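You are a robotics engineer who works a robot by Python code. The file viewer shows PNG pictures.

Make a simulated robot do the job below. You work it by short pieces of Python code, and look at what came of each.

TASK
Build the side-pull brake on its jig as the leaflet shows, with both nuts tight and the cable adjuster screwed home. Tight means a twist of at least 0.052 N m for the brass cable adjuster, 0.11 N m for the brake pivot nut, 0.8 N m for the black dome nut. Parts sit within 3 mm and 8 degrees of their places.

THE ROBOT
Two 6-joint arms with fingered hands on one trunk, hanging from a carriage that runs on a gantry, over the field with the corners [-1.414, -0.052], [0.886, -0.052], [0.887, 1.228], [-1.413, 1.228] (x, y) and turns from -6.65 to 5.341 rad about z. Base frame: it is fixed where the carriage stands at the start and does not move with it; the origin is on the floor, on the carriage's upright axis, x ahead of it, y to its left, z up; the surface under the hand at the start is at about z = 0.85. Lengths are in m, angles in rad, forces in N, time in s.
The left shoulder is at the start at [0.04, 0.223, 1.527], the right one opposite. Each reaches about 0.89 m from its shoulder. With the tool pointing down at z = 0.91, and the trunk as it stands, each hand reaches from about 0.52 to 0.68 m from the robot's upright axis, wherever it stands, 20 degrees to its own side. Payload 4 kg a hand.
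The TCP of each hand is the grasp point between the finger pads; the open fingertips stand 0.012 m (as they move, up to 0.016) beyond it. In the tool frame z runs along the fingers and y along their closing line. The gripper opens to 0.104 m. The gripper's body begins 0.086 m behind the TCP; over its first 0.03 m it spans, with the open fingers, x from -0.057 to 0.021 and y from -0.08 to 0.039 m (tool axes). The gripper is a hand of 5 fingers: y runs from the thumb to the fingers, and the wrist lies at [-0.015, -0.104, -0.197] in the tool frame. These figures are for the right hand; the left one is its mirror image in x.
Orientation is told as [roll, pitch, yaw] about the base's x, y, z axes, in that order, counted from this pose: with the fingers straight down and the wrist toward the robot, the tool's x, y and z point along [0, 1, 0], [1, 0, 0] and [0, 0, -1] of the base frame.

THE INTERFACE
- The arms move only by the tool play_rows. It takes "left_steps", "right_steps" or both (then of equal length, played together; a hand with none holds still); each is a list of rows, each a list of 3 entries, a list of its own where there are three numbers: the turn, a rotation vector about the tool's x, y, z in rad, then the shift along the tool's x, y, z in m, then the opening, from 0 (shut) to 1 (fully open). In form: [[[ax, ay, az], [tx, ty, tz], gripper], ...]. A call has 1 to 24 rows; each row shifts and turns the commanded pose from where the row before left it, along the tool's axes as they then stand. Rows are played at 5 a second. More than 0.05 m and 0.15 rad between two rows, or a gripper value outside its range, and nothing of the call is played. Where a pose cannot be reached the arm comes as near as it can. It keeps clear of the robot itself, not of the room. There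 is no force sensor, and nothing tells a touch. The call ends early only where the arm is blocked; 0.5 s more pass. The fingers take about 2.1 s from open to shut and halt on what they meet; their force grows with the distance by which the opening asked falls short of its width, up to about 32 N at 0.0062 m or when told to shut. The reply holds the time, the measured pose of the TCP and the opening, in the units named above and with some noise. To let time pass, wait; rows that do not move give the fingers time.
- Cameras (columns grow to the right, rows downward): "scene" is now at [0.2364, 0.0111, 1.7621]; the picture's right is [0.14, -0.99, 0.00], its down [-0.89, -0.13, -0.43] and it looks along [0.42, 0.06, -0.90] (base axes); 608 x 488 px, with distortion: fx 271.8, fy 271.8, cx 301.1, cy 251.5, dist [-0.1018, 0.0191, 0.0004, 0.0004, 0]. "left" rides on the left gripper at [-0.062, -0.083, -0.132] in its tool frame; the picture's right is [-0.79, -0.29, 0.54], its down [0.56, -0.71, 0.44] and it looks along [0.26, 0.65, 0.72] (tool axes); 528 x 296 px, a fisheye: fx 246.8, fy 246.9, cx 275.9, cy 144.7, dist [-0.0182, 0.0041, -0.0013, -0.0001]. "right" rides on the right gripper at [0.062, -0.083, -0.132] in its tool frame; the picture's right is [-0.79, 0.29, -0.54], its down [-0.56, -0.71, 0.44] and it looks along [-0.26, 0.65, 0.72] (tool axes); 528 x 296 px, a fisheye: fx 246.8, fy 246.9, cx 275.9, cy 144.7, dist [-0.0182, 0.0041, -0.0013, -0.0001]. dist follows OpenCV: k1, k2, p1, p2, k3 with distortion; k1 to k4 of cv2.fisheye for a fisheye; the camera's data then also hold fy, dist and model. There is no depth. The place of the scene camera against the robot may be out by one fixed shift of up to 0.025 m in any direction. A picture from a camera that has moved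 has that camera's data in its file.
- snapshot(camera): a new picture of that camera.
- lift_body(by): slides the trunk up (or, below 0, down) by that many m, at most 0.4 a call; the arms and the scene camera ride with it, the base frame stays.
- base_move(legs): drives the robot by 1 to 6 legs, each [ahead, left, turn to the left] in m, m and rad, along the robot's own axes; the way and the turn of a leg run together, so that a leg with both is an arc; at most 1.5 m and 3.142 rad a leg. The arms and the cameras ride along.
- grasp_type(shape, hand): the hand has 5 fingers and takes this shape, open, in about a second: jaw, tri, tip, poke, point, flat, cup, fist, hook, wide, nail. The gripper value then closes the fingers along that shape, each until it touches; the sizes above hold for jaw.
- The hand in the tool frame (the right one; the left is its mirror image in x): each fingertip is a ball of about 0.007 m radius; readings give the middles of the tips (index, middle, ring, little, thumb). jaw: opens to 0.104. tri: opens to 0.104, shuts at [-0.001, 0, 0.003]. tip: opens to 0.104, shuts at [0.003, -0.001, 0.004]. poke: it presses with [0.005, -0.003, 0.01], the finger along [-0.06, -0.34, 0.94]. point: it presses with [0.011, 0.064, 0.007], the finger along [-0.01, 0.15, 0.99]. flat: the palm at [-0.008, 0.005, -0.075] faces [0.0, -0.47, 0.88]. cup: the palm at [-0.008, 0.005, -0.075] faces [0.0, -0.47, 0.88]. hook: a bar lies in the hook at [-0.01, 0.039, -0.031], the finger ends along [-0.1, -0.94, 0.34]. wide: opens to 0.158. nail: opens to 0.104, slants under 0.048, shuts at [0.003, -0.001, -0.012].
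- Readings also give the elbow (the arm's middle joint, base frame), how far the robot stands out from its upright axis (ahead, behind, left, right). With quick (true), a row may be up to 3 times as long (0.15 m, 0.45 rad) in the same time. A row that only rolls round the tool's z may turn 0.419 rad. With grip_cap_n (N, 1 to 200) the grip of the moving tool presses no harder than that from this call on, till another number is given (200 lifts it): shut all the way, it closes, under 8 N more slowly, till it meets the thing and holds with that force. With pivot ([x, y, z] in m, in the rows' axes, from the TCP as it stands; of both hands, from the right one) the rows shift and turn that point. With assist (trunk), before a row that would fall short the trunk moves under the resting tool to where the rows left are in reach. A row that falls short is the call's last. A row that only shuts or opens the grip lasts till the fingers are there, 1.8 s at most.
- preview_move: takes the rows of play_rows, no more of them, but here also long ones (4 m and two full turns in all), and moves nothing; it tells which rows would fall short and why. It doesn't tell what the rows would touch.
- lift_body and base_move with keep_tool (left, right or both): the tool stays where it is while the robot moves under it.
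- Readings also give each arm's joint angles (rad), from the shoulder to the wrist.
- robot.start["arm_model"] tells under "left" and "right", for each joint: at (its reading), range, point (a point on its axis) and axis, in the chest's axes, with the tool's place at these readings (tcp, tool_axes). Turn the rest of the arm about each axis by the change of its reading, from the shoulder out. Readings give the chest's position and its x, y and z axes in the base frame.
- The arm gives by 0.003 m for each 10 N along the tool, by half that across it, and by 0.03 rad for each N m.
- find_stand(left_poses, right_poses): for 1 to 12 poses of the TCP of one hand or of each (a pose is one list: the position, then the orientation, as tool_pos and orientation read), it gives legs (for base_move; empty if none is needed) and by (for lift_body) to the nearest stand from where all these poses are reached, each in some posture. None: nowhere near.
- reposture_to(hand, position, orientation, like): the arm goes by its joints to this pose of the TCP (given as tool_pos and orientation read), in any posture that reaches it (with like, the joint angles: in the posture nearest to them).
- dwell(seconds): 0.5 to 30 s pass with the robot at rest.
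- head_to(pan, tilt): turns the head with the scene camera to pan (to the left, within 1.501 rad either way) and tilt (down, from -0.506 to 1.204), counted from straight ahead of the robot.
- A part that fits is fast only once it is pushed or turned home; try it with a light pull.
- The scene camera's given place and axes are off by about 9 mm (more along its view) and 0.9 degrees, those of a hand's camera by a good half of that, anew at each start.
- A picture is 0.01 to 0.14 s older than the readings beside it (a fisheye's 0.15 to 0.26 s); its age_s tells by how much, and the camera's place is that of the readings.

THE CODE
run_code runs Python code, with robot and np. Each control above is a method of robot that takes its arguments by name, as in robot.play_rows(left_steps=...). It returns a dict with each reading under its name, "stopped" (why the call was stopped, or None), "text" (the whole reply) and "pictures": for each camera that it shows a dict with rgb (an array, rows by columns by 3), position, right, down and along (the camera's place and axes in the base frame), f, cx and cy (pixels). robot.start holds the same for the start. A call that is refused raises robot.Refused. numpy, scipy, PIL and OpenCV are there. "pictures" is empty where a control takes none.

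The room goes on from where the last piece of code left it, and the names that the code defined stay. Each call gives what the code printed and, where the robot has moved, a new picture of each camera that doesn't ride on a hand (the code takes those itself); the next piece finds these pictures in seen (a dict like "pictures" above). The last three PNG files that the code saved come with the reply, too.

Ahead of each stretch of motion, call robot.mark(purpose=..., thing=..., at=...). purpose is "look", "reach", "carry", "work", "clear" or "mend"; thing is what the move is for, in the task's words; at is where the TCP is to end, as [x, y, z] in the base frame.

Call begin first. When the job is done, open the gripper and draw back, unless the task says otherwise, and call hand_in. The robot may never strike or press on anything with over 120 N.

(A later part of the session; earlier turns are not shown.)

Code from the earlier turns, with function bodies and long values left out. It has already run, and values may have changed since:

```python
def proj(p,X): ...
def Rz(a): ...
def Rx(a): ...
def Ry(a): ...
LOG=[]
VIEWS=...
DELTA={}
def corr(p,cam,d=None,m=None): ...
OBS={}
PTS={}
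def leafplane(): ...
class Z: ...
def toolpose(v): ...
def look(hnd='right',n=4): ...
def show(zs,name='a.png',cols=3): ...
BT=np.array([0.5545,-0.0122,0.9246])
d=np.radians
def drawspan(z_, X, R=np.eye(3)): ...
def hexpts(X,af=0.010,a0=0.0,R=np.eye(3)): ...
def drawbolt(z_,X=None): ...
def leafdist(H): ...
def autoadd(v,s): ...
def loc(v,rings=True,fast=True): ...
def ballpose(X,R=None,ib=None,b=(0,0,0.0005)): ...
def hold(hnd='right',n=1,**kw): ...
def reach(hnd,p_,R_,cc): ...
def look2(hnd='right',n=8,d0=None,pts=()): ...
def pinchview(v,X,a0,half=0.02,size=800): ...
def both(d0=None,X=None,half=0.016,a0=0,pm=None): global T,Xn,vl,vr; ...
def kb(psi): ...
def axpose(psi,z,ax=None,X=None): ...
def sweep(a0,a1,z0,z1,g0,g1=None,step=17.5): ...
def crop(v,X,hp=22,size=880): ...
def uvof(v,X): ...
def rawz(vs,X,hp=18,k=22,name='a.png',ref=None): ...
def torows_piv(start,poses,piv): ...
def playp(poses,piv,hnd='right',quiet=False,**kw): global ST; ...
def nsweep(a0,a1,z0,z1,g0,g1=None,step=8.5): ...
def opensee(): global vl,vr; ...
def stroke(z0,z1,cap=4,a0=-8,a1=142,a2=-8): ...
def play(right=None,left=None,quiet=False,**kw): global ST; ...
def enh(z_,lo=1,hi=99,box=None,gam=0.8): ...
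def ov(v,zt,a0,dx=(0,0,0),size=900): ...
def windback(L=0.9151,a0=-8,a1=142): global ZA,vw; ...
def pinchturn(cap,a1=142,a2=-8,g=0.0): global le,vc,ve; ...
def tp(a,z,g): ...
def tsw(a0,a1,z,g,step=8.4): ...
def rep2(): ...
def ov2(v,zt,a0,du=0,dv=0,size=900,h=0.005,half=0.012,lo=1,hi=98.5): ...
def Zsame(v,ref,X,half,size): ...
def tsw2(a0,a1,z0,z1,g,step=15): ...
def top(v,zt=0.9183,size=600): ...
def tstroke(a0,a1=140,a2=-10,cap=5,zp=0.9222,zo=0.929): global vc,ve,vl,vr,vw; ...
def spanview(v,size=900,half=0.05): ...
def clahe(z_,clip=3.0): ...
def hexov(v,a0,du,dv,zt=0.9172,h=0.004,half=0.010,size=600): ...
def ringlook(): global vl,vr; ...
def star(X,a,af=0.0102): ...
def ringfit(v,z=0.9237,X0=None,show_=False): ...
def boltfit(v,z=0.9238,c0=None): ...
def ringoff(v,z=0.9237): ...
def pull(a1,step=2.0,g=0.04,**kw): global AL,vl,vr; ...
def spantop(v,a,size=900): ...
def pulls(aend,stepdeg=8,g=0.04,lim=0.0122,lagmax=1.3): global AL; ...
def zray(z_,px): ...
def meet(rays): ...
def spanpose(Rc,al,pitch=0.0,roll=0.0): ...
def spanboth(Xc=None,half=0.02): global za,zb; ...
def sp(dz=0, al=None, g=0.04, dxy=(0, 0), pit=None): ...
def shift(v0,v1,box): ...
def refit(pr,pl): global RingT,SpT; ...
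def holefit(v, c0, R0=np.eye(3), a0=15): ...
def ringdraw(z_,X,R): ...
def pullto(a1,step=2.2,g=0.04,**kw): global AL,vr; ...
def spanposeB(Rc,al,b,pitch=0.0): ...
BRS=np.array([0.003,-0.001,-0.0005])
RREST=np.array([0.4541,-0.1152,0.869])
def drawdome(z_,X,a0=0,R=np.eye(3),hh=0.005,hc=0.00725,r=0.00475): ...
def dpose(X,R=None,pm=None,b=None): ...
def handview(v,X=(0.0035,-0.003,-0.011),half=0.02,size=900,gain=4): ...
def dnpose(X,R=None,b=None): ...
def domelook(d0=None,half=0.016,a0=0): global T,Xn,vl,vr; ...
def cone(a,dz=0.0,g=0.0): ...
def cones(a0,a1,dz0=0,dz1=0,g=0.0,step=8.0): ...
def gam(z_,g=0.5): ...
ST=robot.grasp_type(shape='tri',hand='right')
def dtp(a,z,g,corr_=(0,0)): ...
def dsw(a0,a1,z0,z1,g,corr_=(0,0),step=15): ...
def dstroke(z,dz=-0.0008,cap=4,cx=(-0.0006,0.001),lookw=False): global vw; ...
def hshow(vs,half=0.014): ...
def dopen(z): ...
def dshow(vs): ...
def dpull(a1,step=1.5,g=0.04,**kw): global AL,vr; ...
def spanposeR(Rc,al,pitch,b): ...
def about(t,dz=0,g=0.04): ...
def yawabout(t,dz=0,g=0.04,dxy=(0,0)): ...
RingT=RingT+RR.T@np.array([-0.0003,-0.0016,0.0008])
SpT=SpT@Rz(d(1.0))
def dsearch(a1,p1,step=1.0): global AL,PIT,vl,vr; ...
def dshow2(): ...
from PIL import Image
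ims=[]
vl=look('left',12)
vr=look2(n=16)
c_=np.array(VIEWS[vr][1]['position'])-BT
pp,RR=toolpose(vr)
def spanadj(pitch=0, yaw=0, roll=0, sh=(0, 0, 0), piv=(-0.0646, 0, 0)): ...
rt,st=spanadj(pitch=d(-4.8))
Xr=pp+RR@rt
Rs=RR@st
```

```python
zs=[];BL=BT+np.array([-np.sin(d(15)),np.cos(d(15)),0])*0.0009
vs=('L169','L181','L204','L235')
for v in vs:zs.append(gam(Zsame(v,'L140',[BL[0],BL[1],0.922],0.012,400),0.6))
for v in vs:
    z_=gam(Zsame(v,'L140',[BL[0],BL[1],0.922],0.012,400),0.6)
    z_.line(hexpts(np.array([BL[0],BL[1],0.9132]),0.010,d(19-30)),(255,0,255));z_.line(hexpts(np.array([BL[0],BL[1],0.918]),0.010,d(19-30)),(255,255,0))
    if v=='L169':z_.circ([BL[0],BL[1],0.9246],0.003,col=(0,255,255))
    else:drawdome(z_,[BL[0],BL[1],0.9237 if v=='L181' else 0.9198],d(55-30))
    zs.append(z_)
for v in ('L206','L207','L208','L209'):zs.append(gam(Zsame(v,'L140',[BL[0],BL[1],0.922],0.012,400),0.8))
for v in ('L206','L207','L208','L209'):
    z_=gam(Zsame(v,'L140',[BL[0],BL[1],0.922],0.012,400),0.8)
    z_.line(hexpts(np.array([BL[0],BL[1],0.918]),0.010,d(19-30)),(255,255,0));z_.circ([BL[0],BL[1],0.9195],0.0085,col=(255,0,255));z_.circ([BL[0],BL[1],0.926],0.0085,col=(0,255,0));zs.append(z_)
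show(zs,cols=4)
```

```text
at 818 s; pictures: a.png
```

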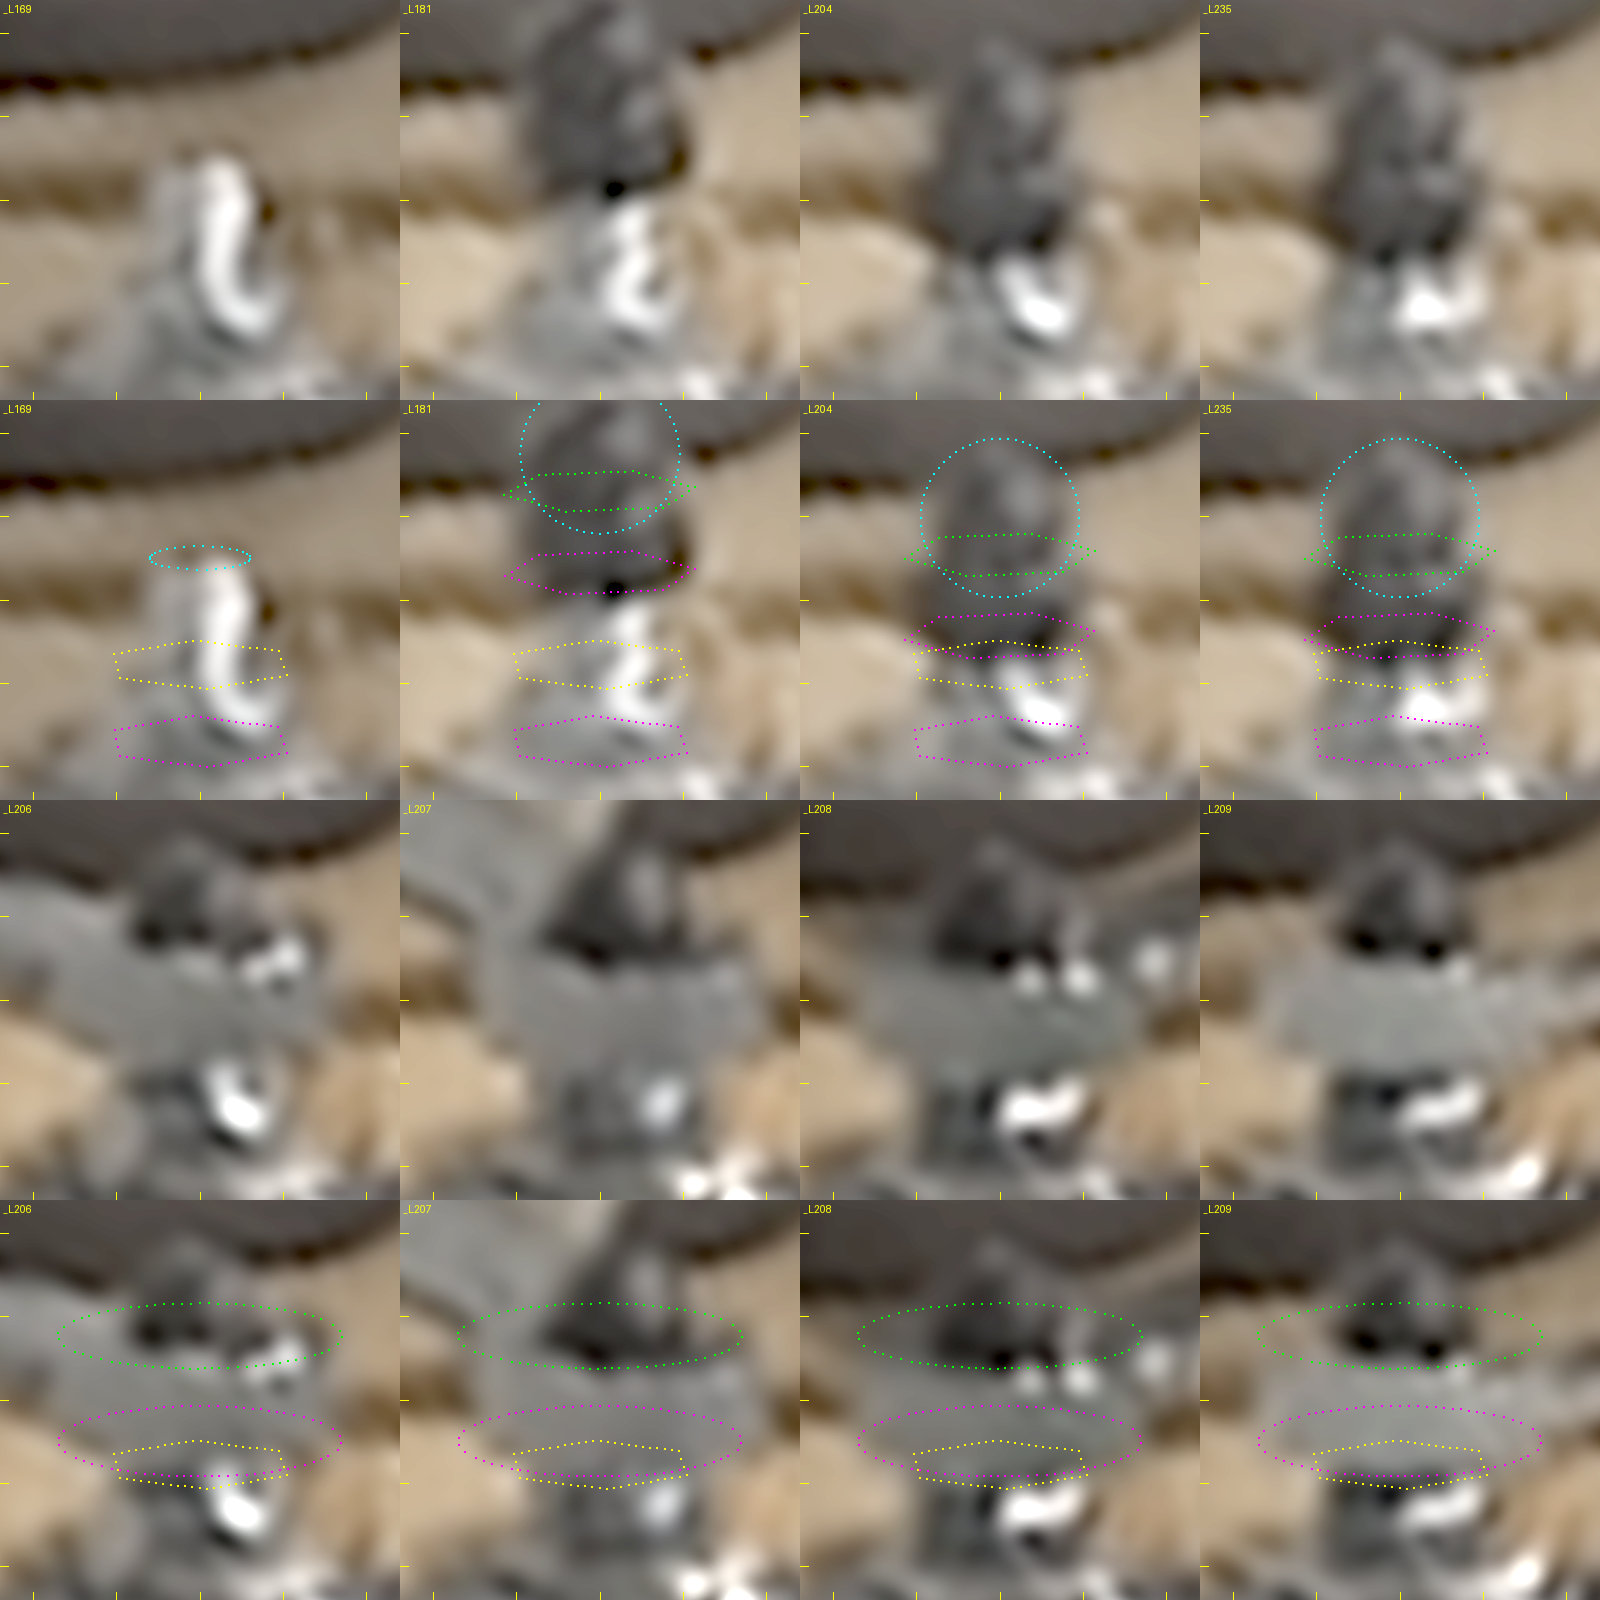

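```python
import cv2
O_,U_,V_,N_=leafplane();print(O_,U_,V_,N_)
def leafrect(v,u0=-0.2,u1=0.2,v0=-0.14,v1=0.14,res=0.00025):
    cam,p=VIEWS[v];q=corr(p,cam,DELTA[v]) if v in DELTA else p
    uu,vv=np.meshgrid(np.arange(u0,u1,res),np.arange(v1,v0,-res))
    P=O_+uu[...,None]*U_+vv[...,None]*Vs_
    uv=np.array(proj(q,P.reshape(-1,3))).reshape(P.shape[0],P.shape[1],2).astype(np.float32)
    im=np.array(p['rgb']).astype(np.float32)
    return np.clip(cv2.remap(im,uv[...,0],uv[...,1],cv2.INTER_CUBIC)*1.6,0,255).astype(np.uint8)
Vs_=V_*np.sign(V_[2])
print([v for v in VIEWS if v[0] not in 'RL_'])
print(sorted(set(v for k in PTS if k.startswith('lf') for v in OBS[k])))
ims=[leafrect(v,res=0.0005) for v in ('R1','R2','R3','R4')]
Image.fromarray(np.vstack([np.hstack(ims[:2]),np.hstack(ims[2:])])).save('a.png')
```

```text
numpy/_core/fromnumeric.py:3860: RuntimeWarning: Mean of empty slice.
  return _methods._mean(a, axis=axis, dtype=dtype,
numpy/_core/_methods.py:144: RuntimeWarning: invalid value encountered in scalar divide
  ret = ret.dtype.type(ret / rcount)
code25:6: RuntimeWarning: Mean of empty slice.
  u,s_,vt=np.linalg.svd(P-P.mean(0));d=(P-P.mean(0))@vt[2];P=P[np.abs(d)<max(2.5*d.std(),0.001)]
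Traceback (most recent call last):
  File "code405", line 2, in <module>
    O_,U_,V_,N_=leafplane();print(O_,U_,V_,N_)
                ~~~~~~~~~^^
  File "code25", line 6, in leafplane
    u,s_,vt=np.linalg.svd(P-P.mean(0));d=(P-P.mean(0))@vt[2];P=P[np.abs(d)<max(2.5*d.std(),0.001)]
            ~~~~~~~~~~~~~^^^^^^^^^^^^^
numpy.linalg.LinAlgError: 1-dimensional array given. Array must be at least two-dimensional
at 818 s; pictures: none, as the robot has not moved
```

```python
N_=np.array([0,0.868,0.497]);U_=np.array([-1.,0,0]);Vs_=np.array([0,-0.497,0.868]);O_=np.array([0.55,-0.160,0.85])+Vs_*0.14
def leafrect(v,u0=-0.22,u1=0.22,v0=-0.15,v1=0.15,res=0.00025,gain=1.6):
    cam,p=VIEWS[v];q=corr(p,cam,DELTA[v]) if v in DELTA else p
    uu,vv=np.meshgrid(np.arange(u0,u1,res),np.arange(v1,v0,-res))
    P=O_+uu[...,None]*U_+vv[...,None]*Vs_
    uv=np.array(proj(q,P.reshape(-1,3))).reshape(P.shape[0],P.shape[1],2).astype(np.float32)
    im=np.array(p['rgb']).astype(np.float32)
    return np.clip(cv2.remap(im,uv[...,0],uv[...,1],cv2.INTER_CUBIC)*gain,0,255).astype(np.uint8)
print([v for v in VIEWS if v[0] not in 'RL_'])
ims=[leafrect(v,res=0.00085) for v in ('R1','R2','R3','R4','R96','R99','L1','L2','L3','R186','R83','R101')]
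Image.fromarray(np.vstack([np.hstack(ims[i:i+3]) for i in (0,3,6,9)])).save('a.png')
```

```text
['S0', 'S1', 'S2', 'S20', 'S21']
at 818 s; pictures: a.png
```

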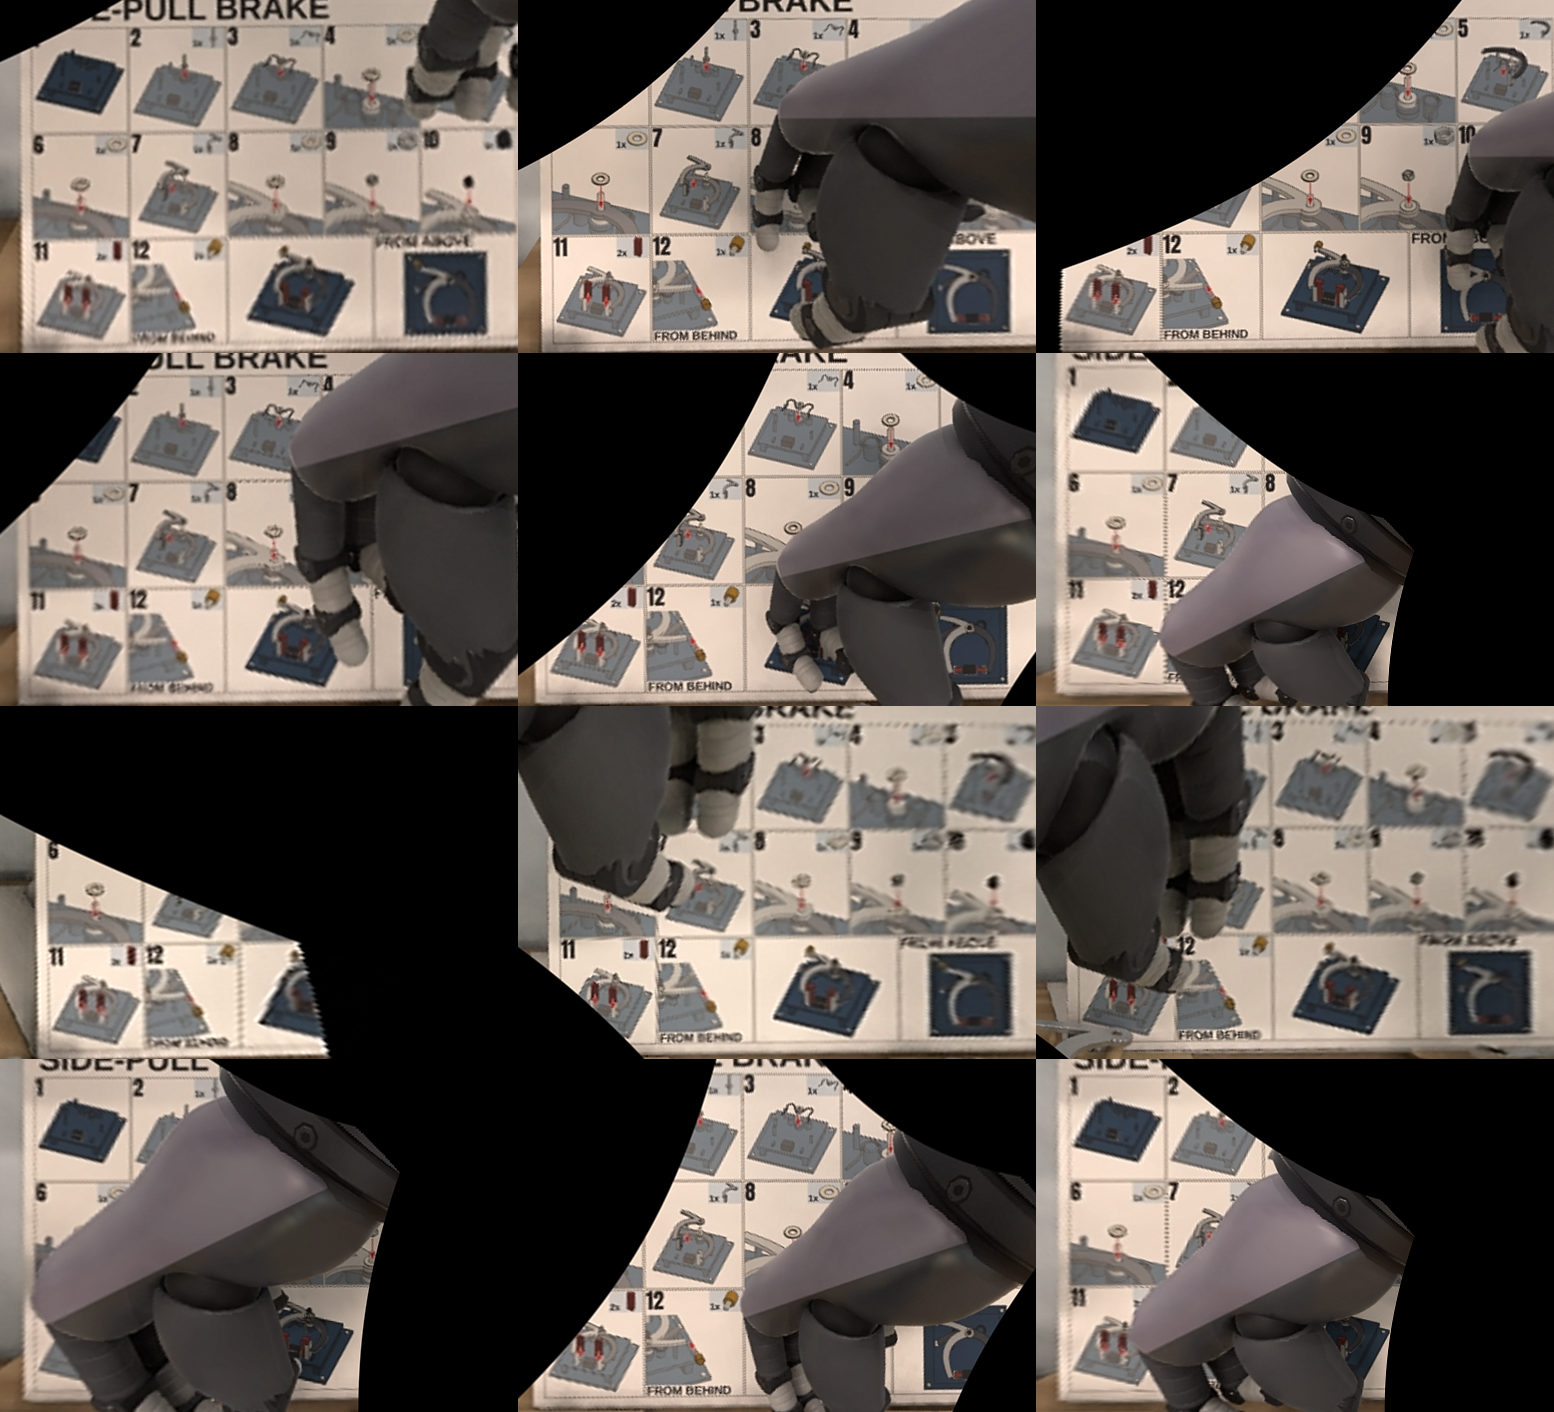

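```python
def leafzoom(v,cu,cv,h_=0.03,size=520):return leafrect(v,cu-h_,cu+h_,cv-h_,cv+h_,2*h_/size)[:size,:size]
def px2uv(x,y):return -0.22+x*0.00085,0.15-y*0.00085
ims=[leafzoom(v,*px2uv(160,290)) for v in ('R2','R3','R96')]+[leafzoom('R3',*px2uv(298,275)),leafzoom('R3',*px2uv(385,165),0.04),leafzoom('R83',*px2uv(160,290))]
Image.fromarray(np.vstack([np.hstack(ims[i:i+3]) for i in (0,3)])).save('a.png')
```

```text
at 818 s; pictures: a.png
```

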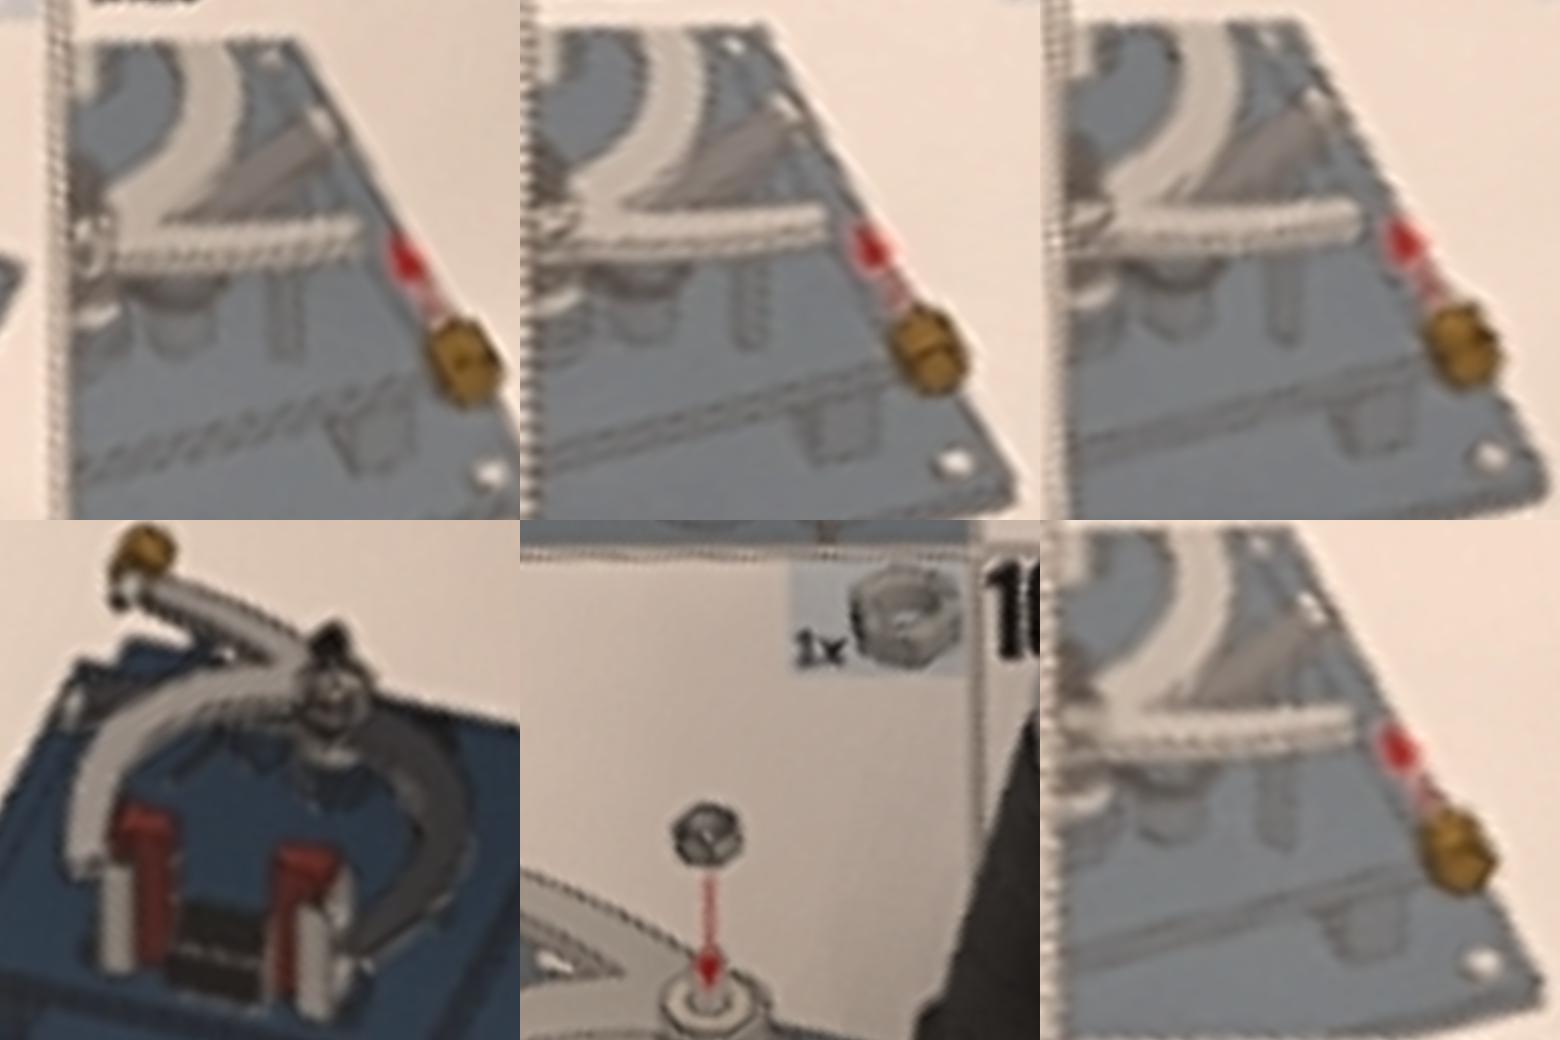

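```python
print(VIEWS['R260'][1].keys())
for i in list(range(176,222))+list(range(253,272)):
    v='R%d'%i;cam,p=VIEWS[v];pp,RR=toolpose(v);pc,Rc_=p['cmd'][0],p['cmd'][1]
    r_=BT[:2]-pc[:2];al=np.degrees(np.arctan2(RR[1,0],RR[0,0]));alc=np.degrees(np.arctan2(Rc_[1,0],Rc_[0,0]));t=np.array([-np.sin(d(alc)),np.cos(d(alc))]);e=(pp-pc)*1000
    st=[l_[3] for l_ in LOG if l_[0]=='right' and np.allclose(l_[1],pc) and np.allclose(l_[2],Rc_)]
    T_=np.array(st[-1]['right_fingertips']) if st else np.zeros((5,3))
    print(v,'t %.0f'%(st[-1]['time_s'] if st else -1),'r %.0f al %.1f z %.4f'%(np.linalg.norm(r_)*1000,alc,pp[2]),'lag %.1f'%(-(e[:2]-[4.2,-0.5])@t),'yaw %.1f'%(al-alc),'tips',(T_[[0,1,4],1]*1000).round(1))
```

```text
dict_keys(['position', 'right', 'down', 'along', 'f', 'cx', 'cy', 'fy', 'dist', 'model', 'age_s', 'rgb', 'g', 'tips', 'cmd', 'meas'])
R176 t 472 r 2 al 140.2 z 0.9265 lag 0.6 yaw -0.5 tips [ 16.   16.  -16.6]
R177 t 477 r 2 al 20.2 z 0.9254 lag -0.1 yaw 0.1 tips [ 7.3  9.  -6.5]
R178 t 481 r 2 al 20.2 z 0.9264 lag 0.6 yaw 0.2 tips [ 14.4  15.7 -16.8]
R179 t 482 r 2 al 20.2 z 0.9503 lag 0.0 yaw 0.1 tips [ 17.6  18.4 -17.9]
R180 t 484 r 193 al -0.5 z 0.8948 lag 1.0 yaw -0.1 tips [ 17.6  18.4 -17.9]
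R181 t 485 r 196 al -0.5 z 0.8756 lag 1.4 yaw 0.0 tips [ 17.6  18.4 -17.9]
R182 t 487 r 196 al -0.5 z 0.8744 lag 0.4 yaw 0.0 tips [ 10.5  10.6 -10.3]
R183 t 489 r 195 al -0.5 z 0.8921 lag -0.1 yaw -0.0 tips [ 10.5  10.6 -10.3]
R184 t 492 r 65 al 60.0 z 0.9385 lag -0.7 yaw 0.2 tips [ 10.5  10.6 -10.3]
R185 t 494 r 66 al 75.5 z 0.9278 lag -0.8 yaw -0.4 tips [ 10.5  10.6 -10.3]
R186 t 495 r 66 al 74.2 z 0.9221 lag -1.3 yaw 0.0 tips [ 10.5  10.6 -10.3]
R187 t 496 r 65 al 74.2 z 0.9222 lag -1.3 yaw -0.1 tips [ 10.5  10.6 -10.3]
R188 t 500 r 66 al 66.2 z 0.9227 lag -1.3 yaw 0.3 tips [ 10.5  10.6 -10.3]
R189 t 501 r 65 al 69.0 z 0.9226 lag -1.4 yaw -0.2 tips [ 10.9  10.6 -10.3]
R190 t 504 r 65 al 42.0 z 0.9223 lag -1.5 yaw 0.1 tips [ 10.9  10.6 -10.3]
R191 t 504 r 65 al 42.0 z 0.9230 lag -0.6 yaw 0.1 tips [ 10.9  10.6 -10.3]
R192 t 505 r 67 al 39.3 z 0.9237 lag -0.6 yaw 0.1 tips [ 10.9  10.6 -10.3]
R193 t 506 r 67 al 28.0 z 0.9225 lag -0.1 yaw -0.0 tips [ 10.9  10.6 -10.3]
R194 t 511 r 65 al -21.0 z 0.9213 lag 2.3 yaw 0.2 tips [10.9 10.6 -9.5]
R195 t 511 r 65 al -21.0 z 0.9211 lag 2.5 yaw 0.2 tips [10.9 10.6 -9.5]
R196 t 513 r 66 al -7.0 z 0.9369 lag 1.5 yaw 0.3 tips [ 10.9   8.4 -11. ]
R197 t 517 r 65 al 105.0 z 0.9341 lag -1.2 yaw 0.3 tips [ 10.9   8.4 -11. ]
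R198 t 518 r 64 al 103.5 z 0.9263 lag -0.6 yaw 0.3 tips [ 10.9   8.4 -11. ]
R199 t 520 r 65 al 98.4 z 0.9211 lag -0.3 yaw 0.4 tips [ 10.9   8.4 -11. ]
R200 t 524 r 65 al 66.0 z 0.9202 lag -1.0 yaw 0.2 tips [ 10.9   8.  -11. ]
R201 t 528 r 66 al 30.0 z 0.9234 lag 0.8 yaw 0.4 tips [10.9  9.  -9.7]
R202 t 534 r 66 al -22.0 z 0.9245 lag 3.1 yaw 0.4 tips [11.7 10.1 -9.8]
R203 t 534 r 66 al -22.0 z 0.9243 lag 3.2 yaw 0.4 tips [11.7 10.1 -9.8]
R204 t 535 r 66 al -19.0 z 0.9235 lag 1.9 yaw 0.2 tips [  9.8   9.3 -10.5]
R205 t 540 r 65 al 104.0 z 0.9355 lag -0.2 yaw 0.1 tips [  9.8   9.8 -11. ]
R206 t 541 r 65 al 103.0 z 0.9255 lag -1.5 yaw 0.1 tips [  9.8   9.8 -11. ]
R207 t 542 r 64 al 103.0 z 0.9258 lag -1.2 yaw 0.1 tips [  9.8   9.8 -11. ]
R208 t 544 r 64 al 97.0 z 0.9224 lag -0.8 yaw 0.2 tips [  9.6   8.6 -10.8]
R209 t 544 r 64 al 97.0 z 0.9224 lag -0.7 yaw 0.3 tips [  9.6   8.6 -10.8]
R210 t 545 r 64 al 109.5 z 0.9256 lag -0.5 yaw 0.4 tips [  9.6   8.6 -10.8]
R211 t 545 r 64 al 109.5 z 0.9259 lag -0.7 yaw 0.3 tips [  9.6   8.6 -10.8]
R212 t 546 r 64 al 109.5 z 0.9265 lag -1.0 yaw 0.2 tips [  9.6  10.1 -10.3]
R213 t 547 r 65 al 109.5 z 0.9216 lag -0.7 yaw 0.2 tips [  9.6  10.1 -10.3]
R214 t 548 r 65 al 100.0 z 0.9212 lag -1.1 yaw 0.7 tips [  9.6  10.1 -10.3]
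R215 t 549 r 66 al 96.0 z 0.9208 lag 0.3 yaw 0.4 tips [  9.6  10.1 -10.3]
R216 t 550 r 66 al 92.0 z 0.9211 lag 1.1 yaw 1.1 tips [11.4 11.3 -9.8]
R217 t 550 r 66 al 92.0 z 0.9210 lag 0.9 yaw 0.9 tips [11.4 11.3 -9.8]
R218 t 552 r 65 al 97.0 z 0.9392 lag -1.0 yaw 0.0 tips [  9.3   9.4 -10.3]
R219 t 556 r 196 al 3.0 z 0.8852 lag 0.4 yaw 0.3 tips [  9.7   9.4 -10.1]
R220 t 560 r 196 al 3.0 z 0.8992 lag 1.5 yaw 0.4 tips [ 17.1  16.8 -17.5]
R221 t 564 r 109 al -6.4 z 0.8849 lag 1.8 yaw 0.1 tips [ 17.3  -4.3 -23.5]
R253 t 761 r 69 al 56.5 z 0.9364 lag -0.4 yaw 0.1 tips [ 9.7  9.9 -9.8]
R254 t 763 r 68 al 56.5 z 0.9282 lag -0.1 yaw 0.1 tips [ 9.7  9.9 -9.8]
R255 t 763 r 68 al 56.5 z 0.9279 lag -0.1 yaw 0.1 tips [ 9.7  9.9 -9.8]
R256 t 764 r 69 al 52.5 z 0.9279 lag 0.1 yaw 0.1 tips [  9.7   9.  -10.3]
R257 t 764 r 69 al 48.5 z 0.9271 lag 1.1 yaw 0.5 tips [  9.7   9.6 -10.3]
R258 t 765 r 69 al 44.5 z 0.9272 lag 1.5 yaw 0.5 tips [  9.7   9.6 -10.3]
R259 t 766 r 69 al 40.5 z 0.9281 lag 2.1 yaw 0.4 tips [ 9.7  9.6 -9.9]
R260 t 767 r 69 al 36.5 z 0.9294 lag 2.0 yaw 0.1 tips [ 9.7  9.6 -9.4]
R261 t 768 r 69 al 32.5 z 0.9299 lag 2.5 yaw 0.5 tips [10.2  9.6 -9.4]
R262 t 769 r 70 al 28.5 z 0.9301 lag 3.0 yaw 0.5 tips [10.2 11.6 -9.4]
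R263 t 770 r 70 al 24.5 z 0.9299 lag 4.3 yaw 0.4 tips [10.2 11.6 -9.4]
R264 t 771 r 69 al 20.5 z 0.9302 lag 3.3 yaw 0.4 tips [10.2 11.6 -8.4]
R265 t 773 r 69 al 16.5 z 0.9293 lag 3.6 yaw 0.3 tips [10.2 11.6 -8.4]
R266 t 774 r 69 al 12.5 z 0.9294 lag 3.2 yaw 0.3 tips [10.2 11.6 -8.4]
R267 t 775 r 69 al 6.5 z 0.9299 lag 0.4 yaw 0.1 tips [ 9.7  9.8 -9.6]
R268 t 776 r 69 al 0.5 z 0.9291 lag 1.0 yaw 0.1 tips [ 9.7  9.8 -9.6]
R269 t 778 r 69 al -5.5 z 0.9295 lag 1.7 yaw 0.2 tips [ 9.7  9.8 -9.6]
R270 t 779 r 69 al -11.5 z 0.9292 lag 1.9 yaw 0.3 tips [ 9.7  9.8 -9.6]
R271 t 780 r 68 al -17.5 z 0.9296 lag 0.9 yaw 0.5 tips [ 9.7  9.8 -9.6]
at 818 s; pictures: none, as the robot has not moved
```

```python
zs=[]
for v in ('R5','R8','R12','R15'):zs.append(enh(Z(v,[BT[0],BT[1],0.8885],0.013,'top',400),0.5,99.5))
for v in ('R18','R19','R28','R29'):zs.append(enh(Z(v,[BT[0],BT[1],0.8885],0.013,'top',400),0.5,99.5))
for v in ('R21','R22','R23','R13'):zs.append(enh(Z(v,[BT[0],BT[1],0.8885],0.013,'side',400),0.5,99.5))
show(zs,cols=4)
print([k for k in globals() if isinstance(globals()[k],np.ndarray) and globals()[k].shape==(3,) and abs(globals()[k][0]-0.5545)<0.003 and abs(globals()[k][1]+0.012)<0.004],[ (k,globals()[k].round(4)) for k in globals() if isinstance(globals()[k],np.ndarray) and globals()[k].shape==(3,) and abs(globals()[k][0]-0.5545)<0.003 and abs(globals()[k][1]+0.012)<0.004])
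```

```text
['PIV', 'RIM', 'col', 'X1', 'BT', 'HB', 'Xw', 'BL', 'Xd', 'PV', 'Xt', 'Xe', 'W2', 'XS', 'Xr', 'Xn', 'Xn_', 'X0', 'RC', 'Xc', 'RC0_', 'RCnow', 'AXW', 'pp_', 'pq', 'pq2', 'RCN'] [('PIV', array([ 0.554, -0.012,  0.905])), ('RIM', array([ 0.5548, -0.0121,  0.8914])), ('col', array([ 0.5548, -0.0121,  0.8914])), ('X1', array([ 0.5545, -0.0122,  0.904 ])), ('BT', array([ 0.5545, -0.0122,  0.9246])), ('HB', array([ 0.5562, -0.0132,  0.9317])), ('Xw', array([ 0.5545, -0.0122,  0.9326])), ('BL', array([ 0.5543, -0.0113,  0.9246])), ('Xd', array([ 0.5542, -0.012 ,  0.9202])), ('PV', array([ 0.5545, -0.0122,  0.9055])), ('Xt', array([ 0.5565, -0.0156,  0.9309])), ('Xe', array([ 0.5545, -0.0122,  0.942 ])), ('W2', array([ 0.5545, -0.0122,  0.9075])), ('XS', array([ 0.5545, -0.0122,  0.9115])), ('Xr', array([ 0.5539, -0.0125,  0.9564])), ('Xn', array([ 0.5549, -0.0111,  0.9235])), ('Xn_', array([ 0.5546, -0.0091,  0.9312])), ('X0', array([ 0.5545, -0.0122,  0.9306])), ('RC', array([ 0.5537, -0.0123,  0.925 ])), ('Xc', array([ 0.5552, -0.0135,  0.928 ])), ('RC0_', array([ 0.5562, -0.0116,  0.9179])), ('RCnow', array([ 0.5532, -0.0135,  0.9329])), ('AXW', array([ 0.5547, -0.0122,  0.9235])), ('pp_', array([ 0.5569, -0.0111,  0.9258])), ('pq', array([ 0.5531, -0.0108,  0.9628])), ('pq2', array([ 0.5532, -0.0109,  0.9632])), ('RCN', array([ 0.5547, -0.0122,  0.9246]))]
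at 818 s; pictures: a.png
```

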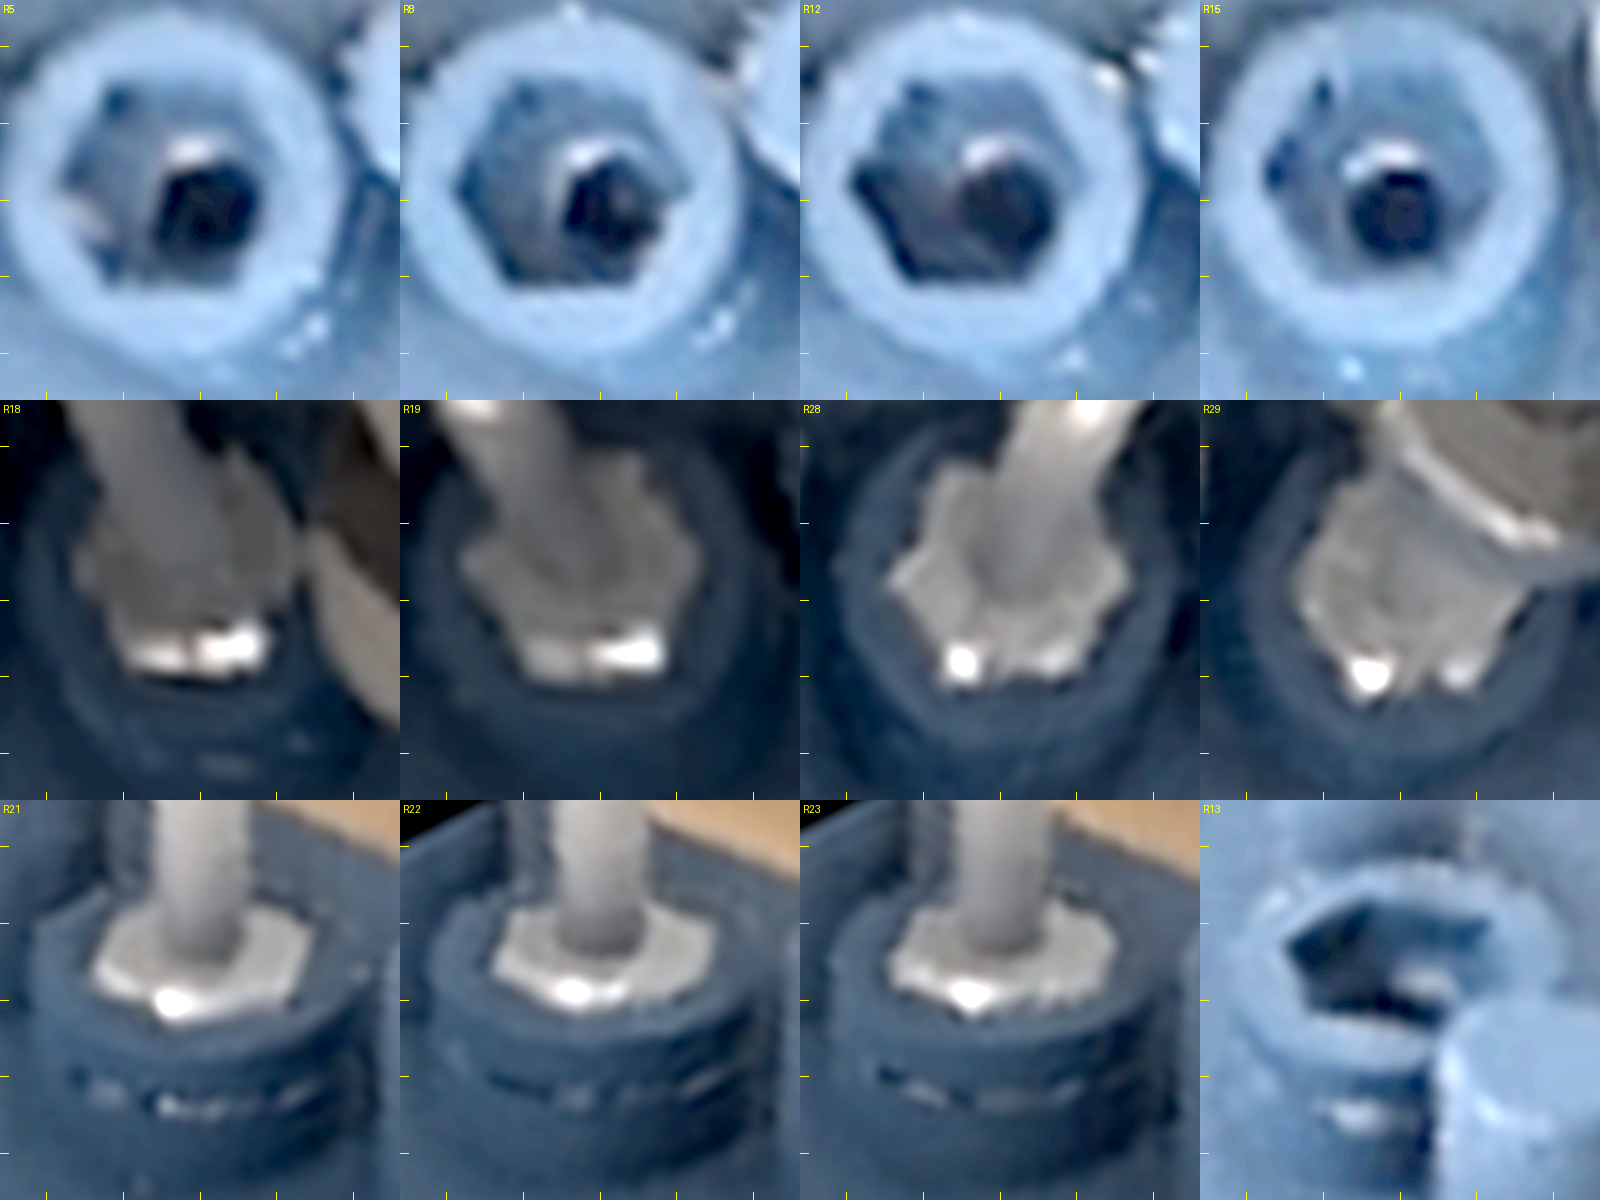

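```python
for yaw_,pit_ in ((6.4,-2.2),):
    rt,st=spanadj(pitch=d(pit_),yaw=d(yaw_),sh=(-0.0008,0,0))
    Xr=pp+RR@rt;Rs=RR@st;print(Xr,Rs.round(3))
Xl=Xr+np.array([-np.sin(d(15)),np.cos(d(15)),0])*0.0009
show([drawspan(gam(Z(vr,Xr+Rs@[-0.03,0,0],0.045,'side',800),0.8),Xr,Rs),drawspan(gam(Z(vr,Xr,0.015,'side',800),0.8),Xr,Rs),drawspan(gam(Zsame(vl,'L140',Xr+Rs@[-0.03,0,0],0.045,800),0.8),Xl,Rs),drawspan(gam(Zsame(vl,'L140',Xr,0.015,800),0.8),Xl,Rs)],cols=2)
print(RREST,BRS)
```

```text
[ 0.5561 -0.0046  0.9283] [[ 0.975  0.21  -0.071]
 [-0.209  0.978  0.025]
 [ 0.075 -0.01   0.997]]
[ 0.4541 -0.1152  0.869 ] [ 0.003  -0.001  -0.0005]
at 818 s; pictures: a.png
```

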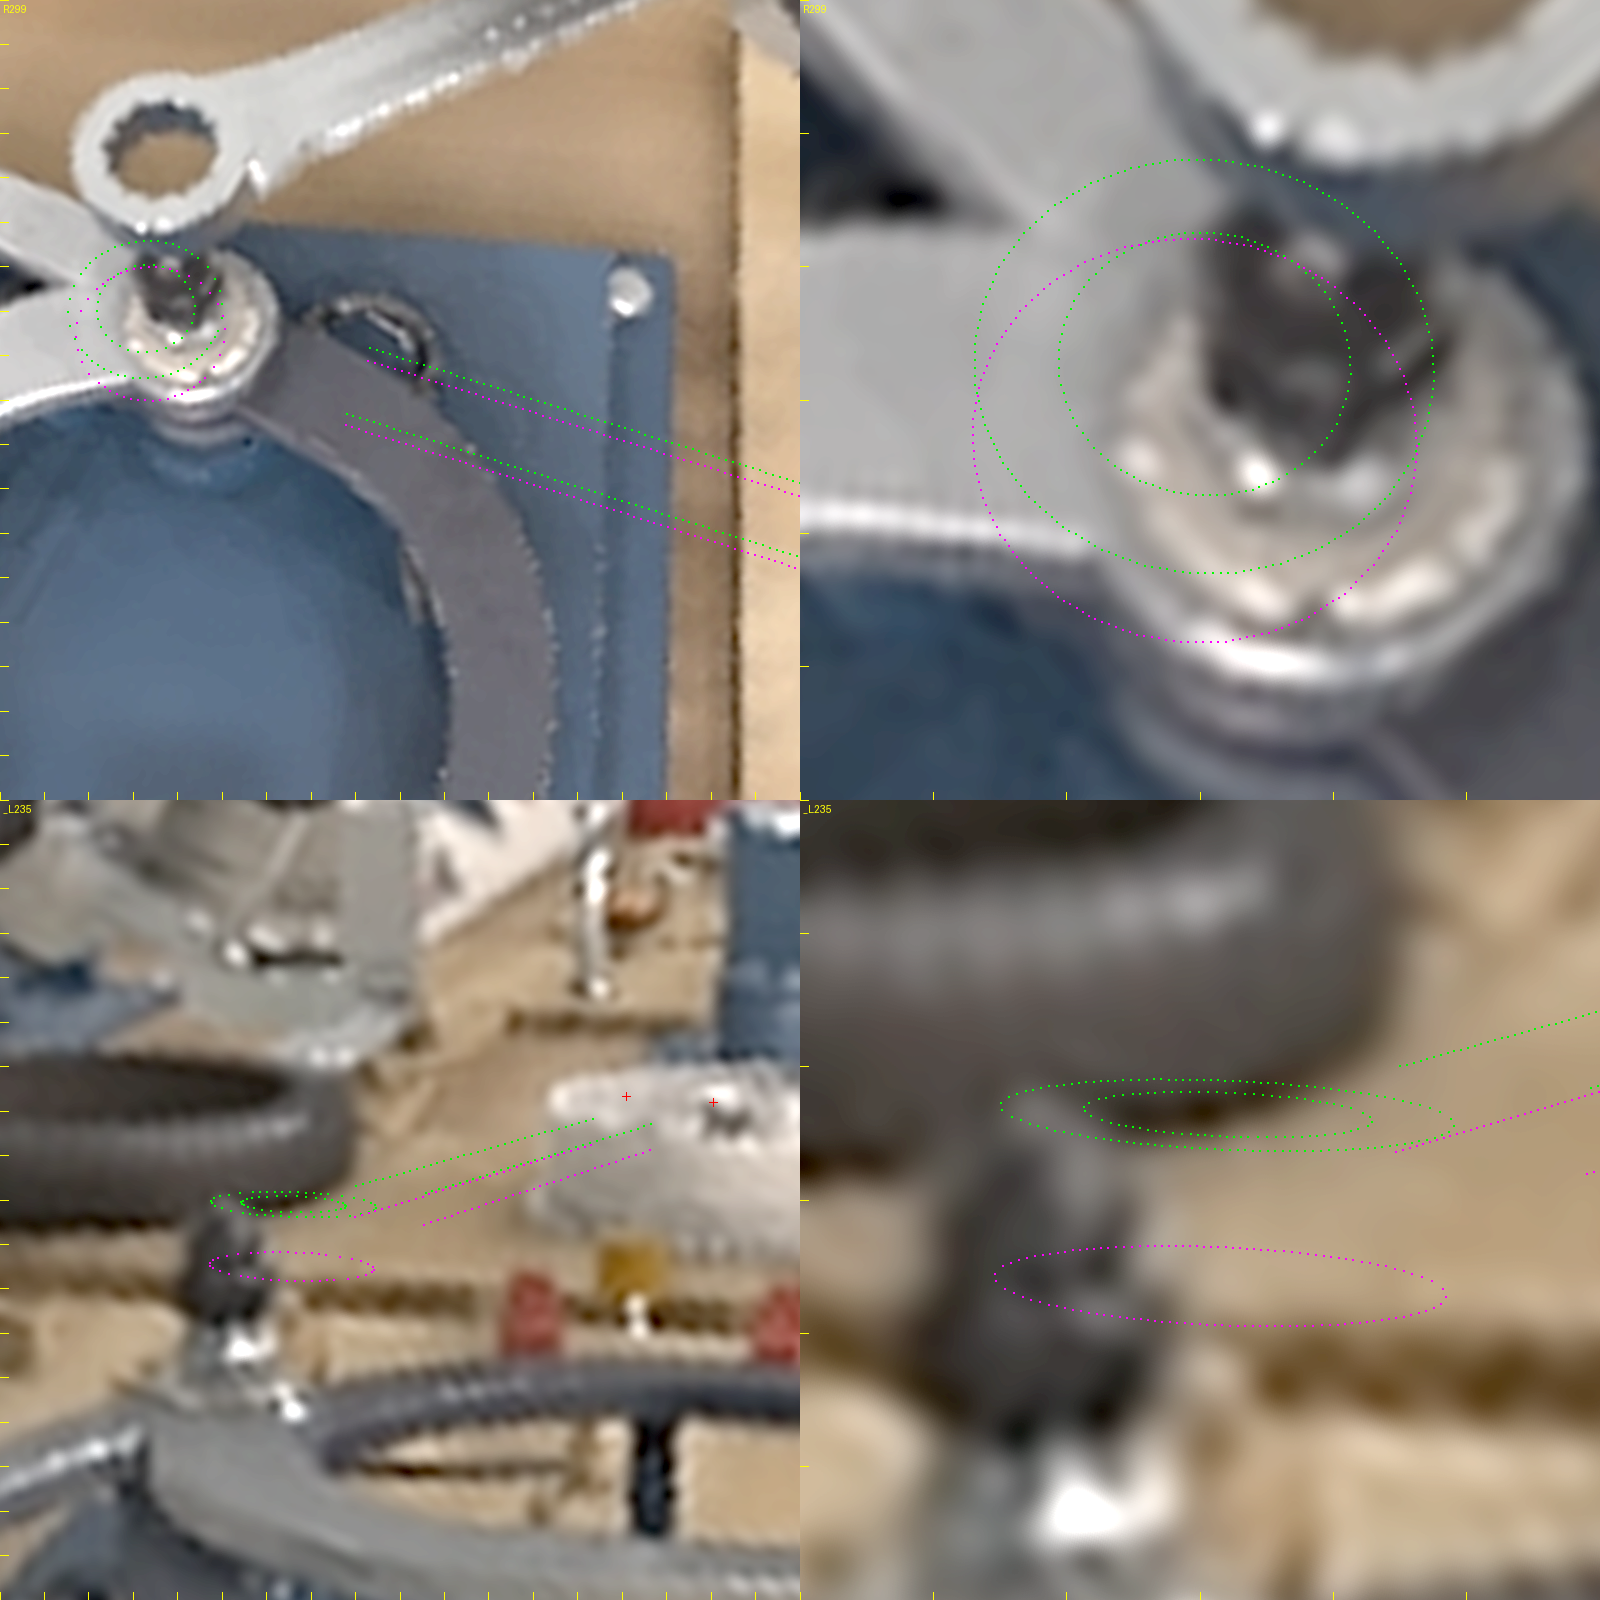

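```python
pp,RR=toolpose(vr)
rt,st=spanadj(pitch=d(-2.2),yaw=d(6.4),sh=(-0.0008,0,0))
Xr=pp+RR@rt;Rs=RR@st;print(Xr,Rs.round(3))
TL=np.array([-np.sin(d(15)),np.cos(d(15)),0])*0.0009
def spanfour(Xr,Rs):
    Xl=Xr+TL
    show([drawspan(gam(Z(vr,Xr+Rs@[-0.03,0,0],0.045,'side',800),0.8),Xr,Rs),drawspan(gam(Z(vr,Xr,0.015,'side',800),0.8),Xr,Rs),drawspan(gam(Zsame(vl,'L140',Xr+Rs@[-0.03,0,0],0.045,800),0.8),Xl,Rs),drawspan(gam(Zsame(vl,'L140',Xr,0.015,800),0.8),Xl,Rs)],cols=2)
spanfour(Xr,Rs)
```

```text
[ 0.5494 -0.0068  0.9535] [[ 0.82  -0.572  0.036]
 [ 0.572  0.82   0.01 ]
 [-0.036  0.012  0.999]]
at 818 s; pictures: a.png
```

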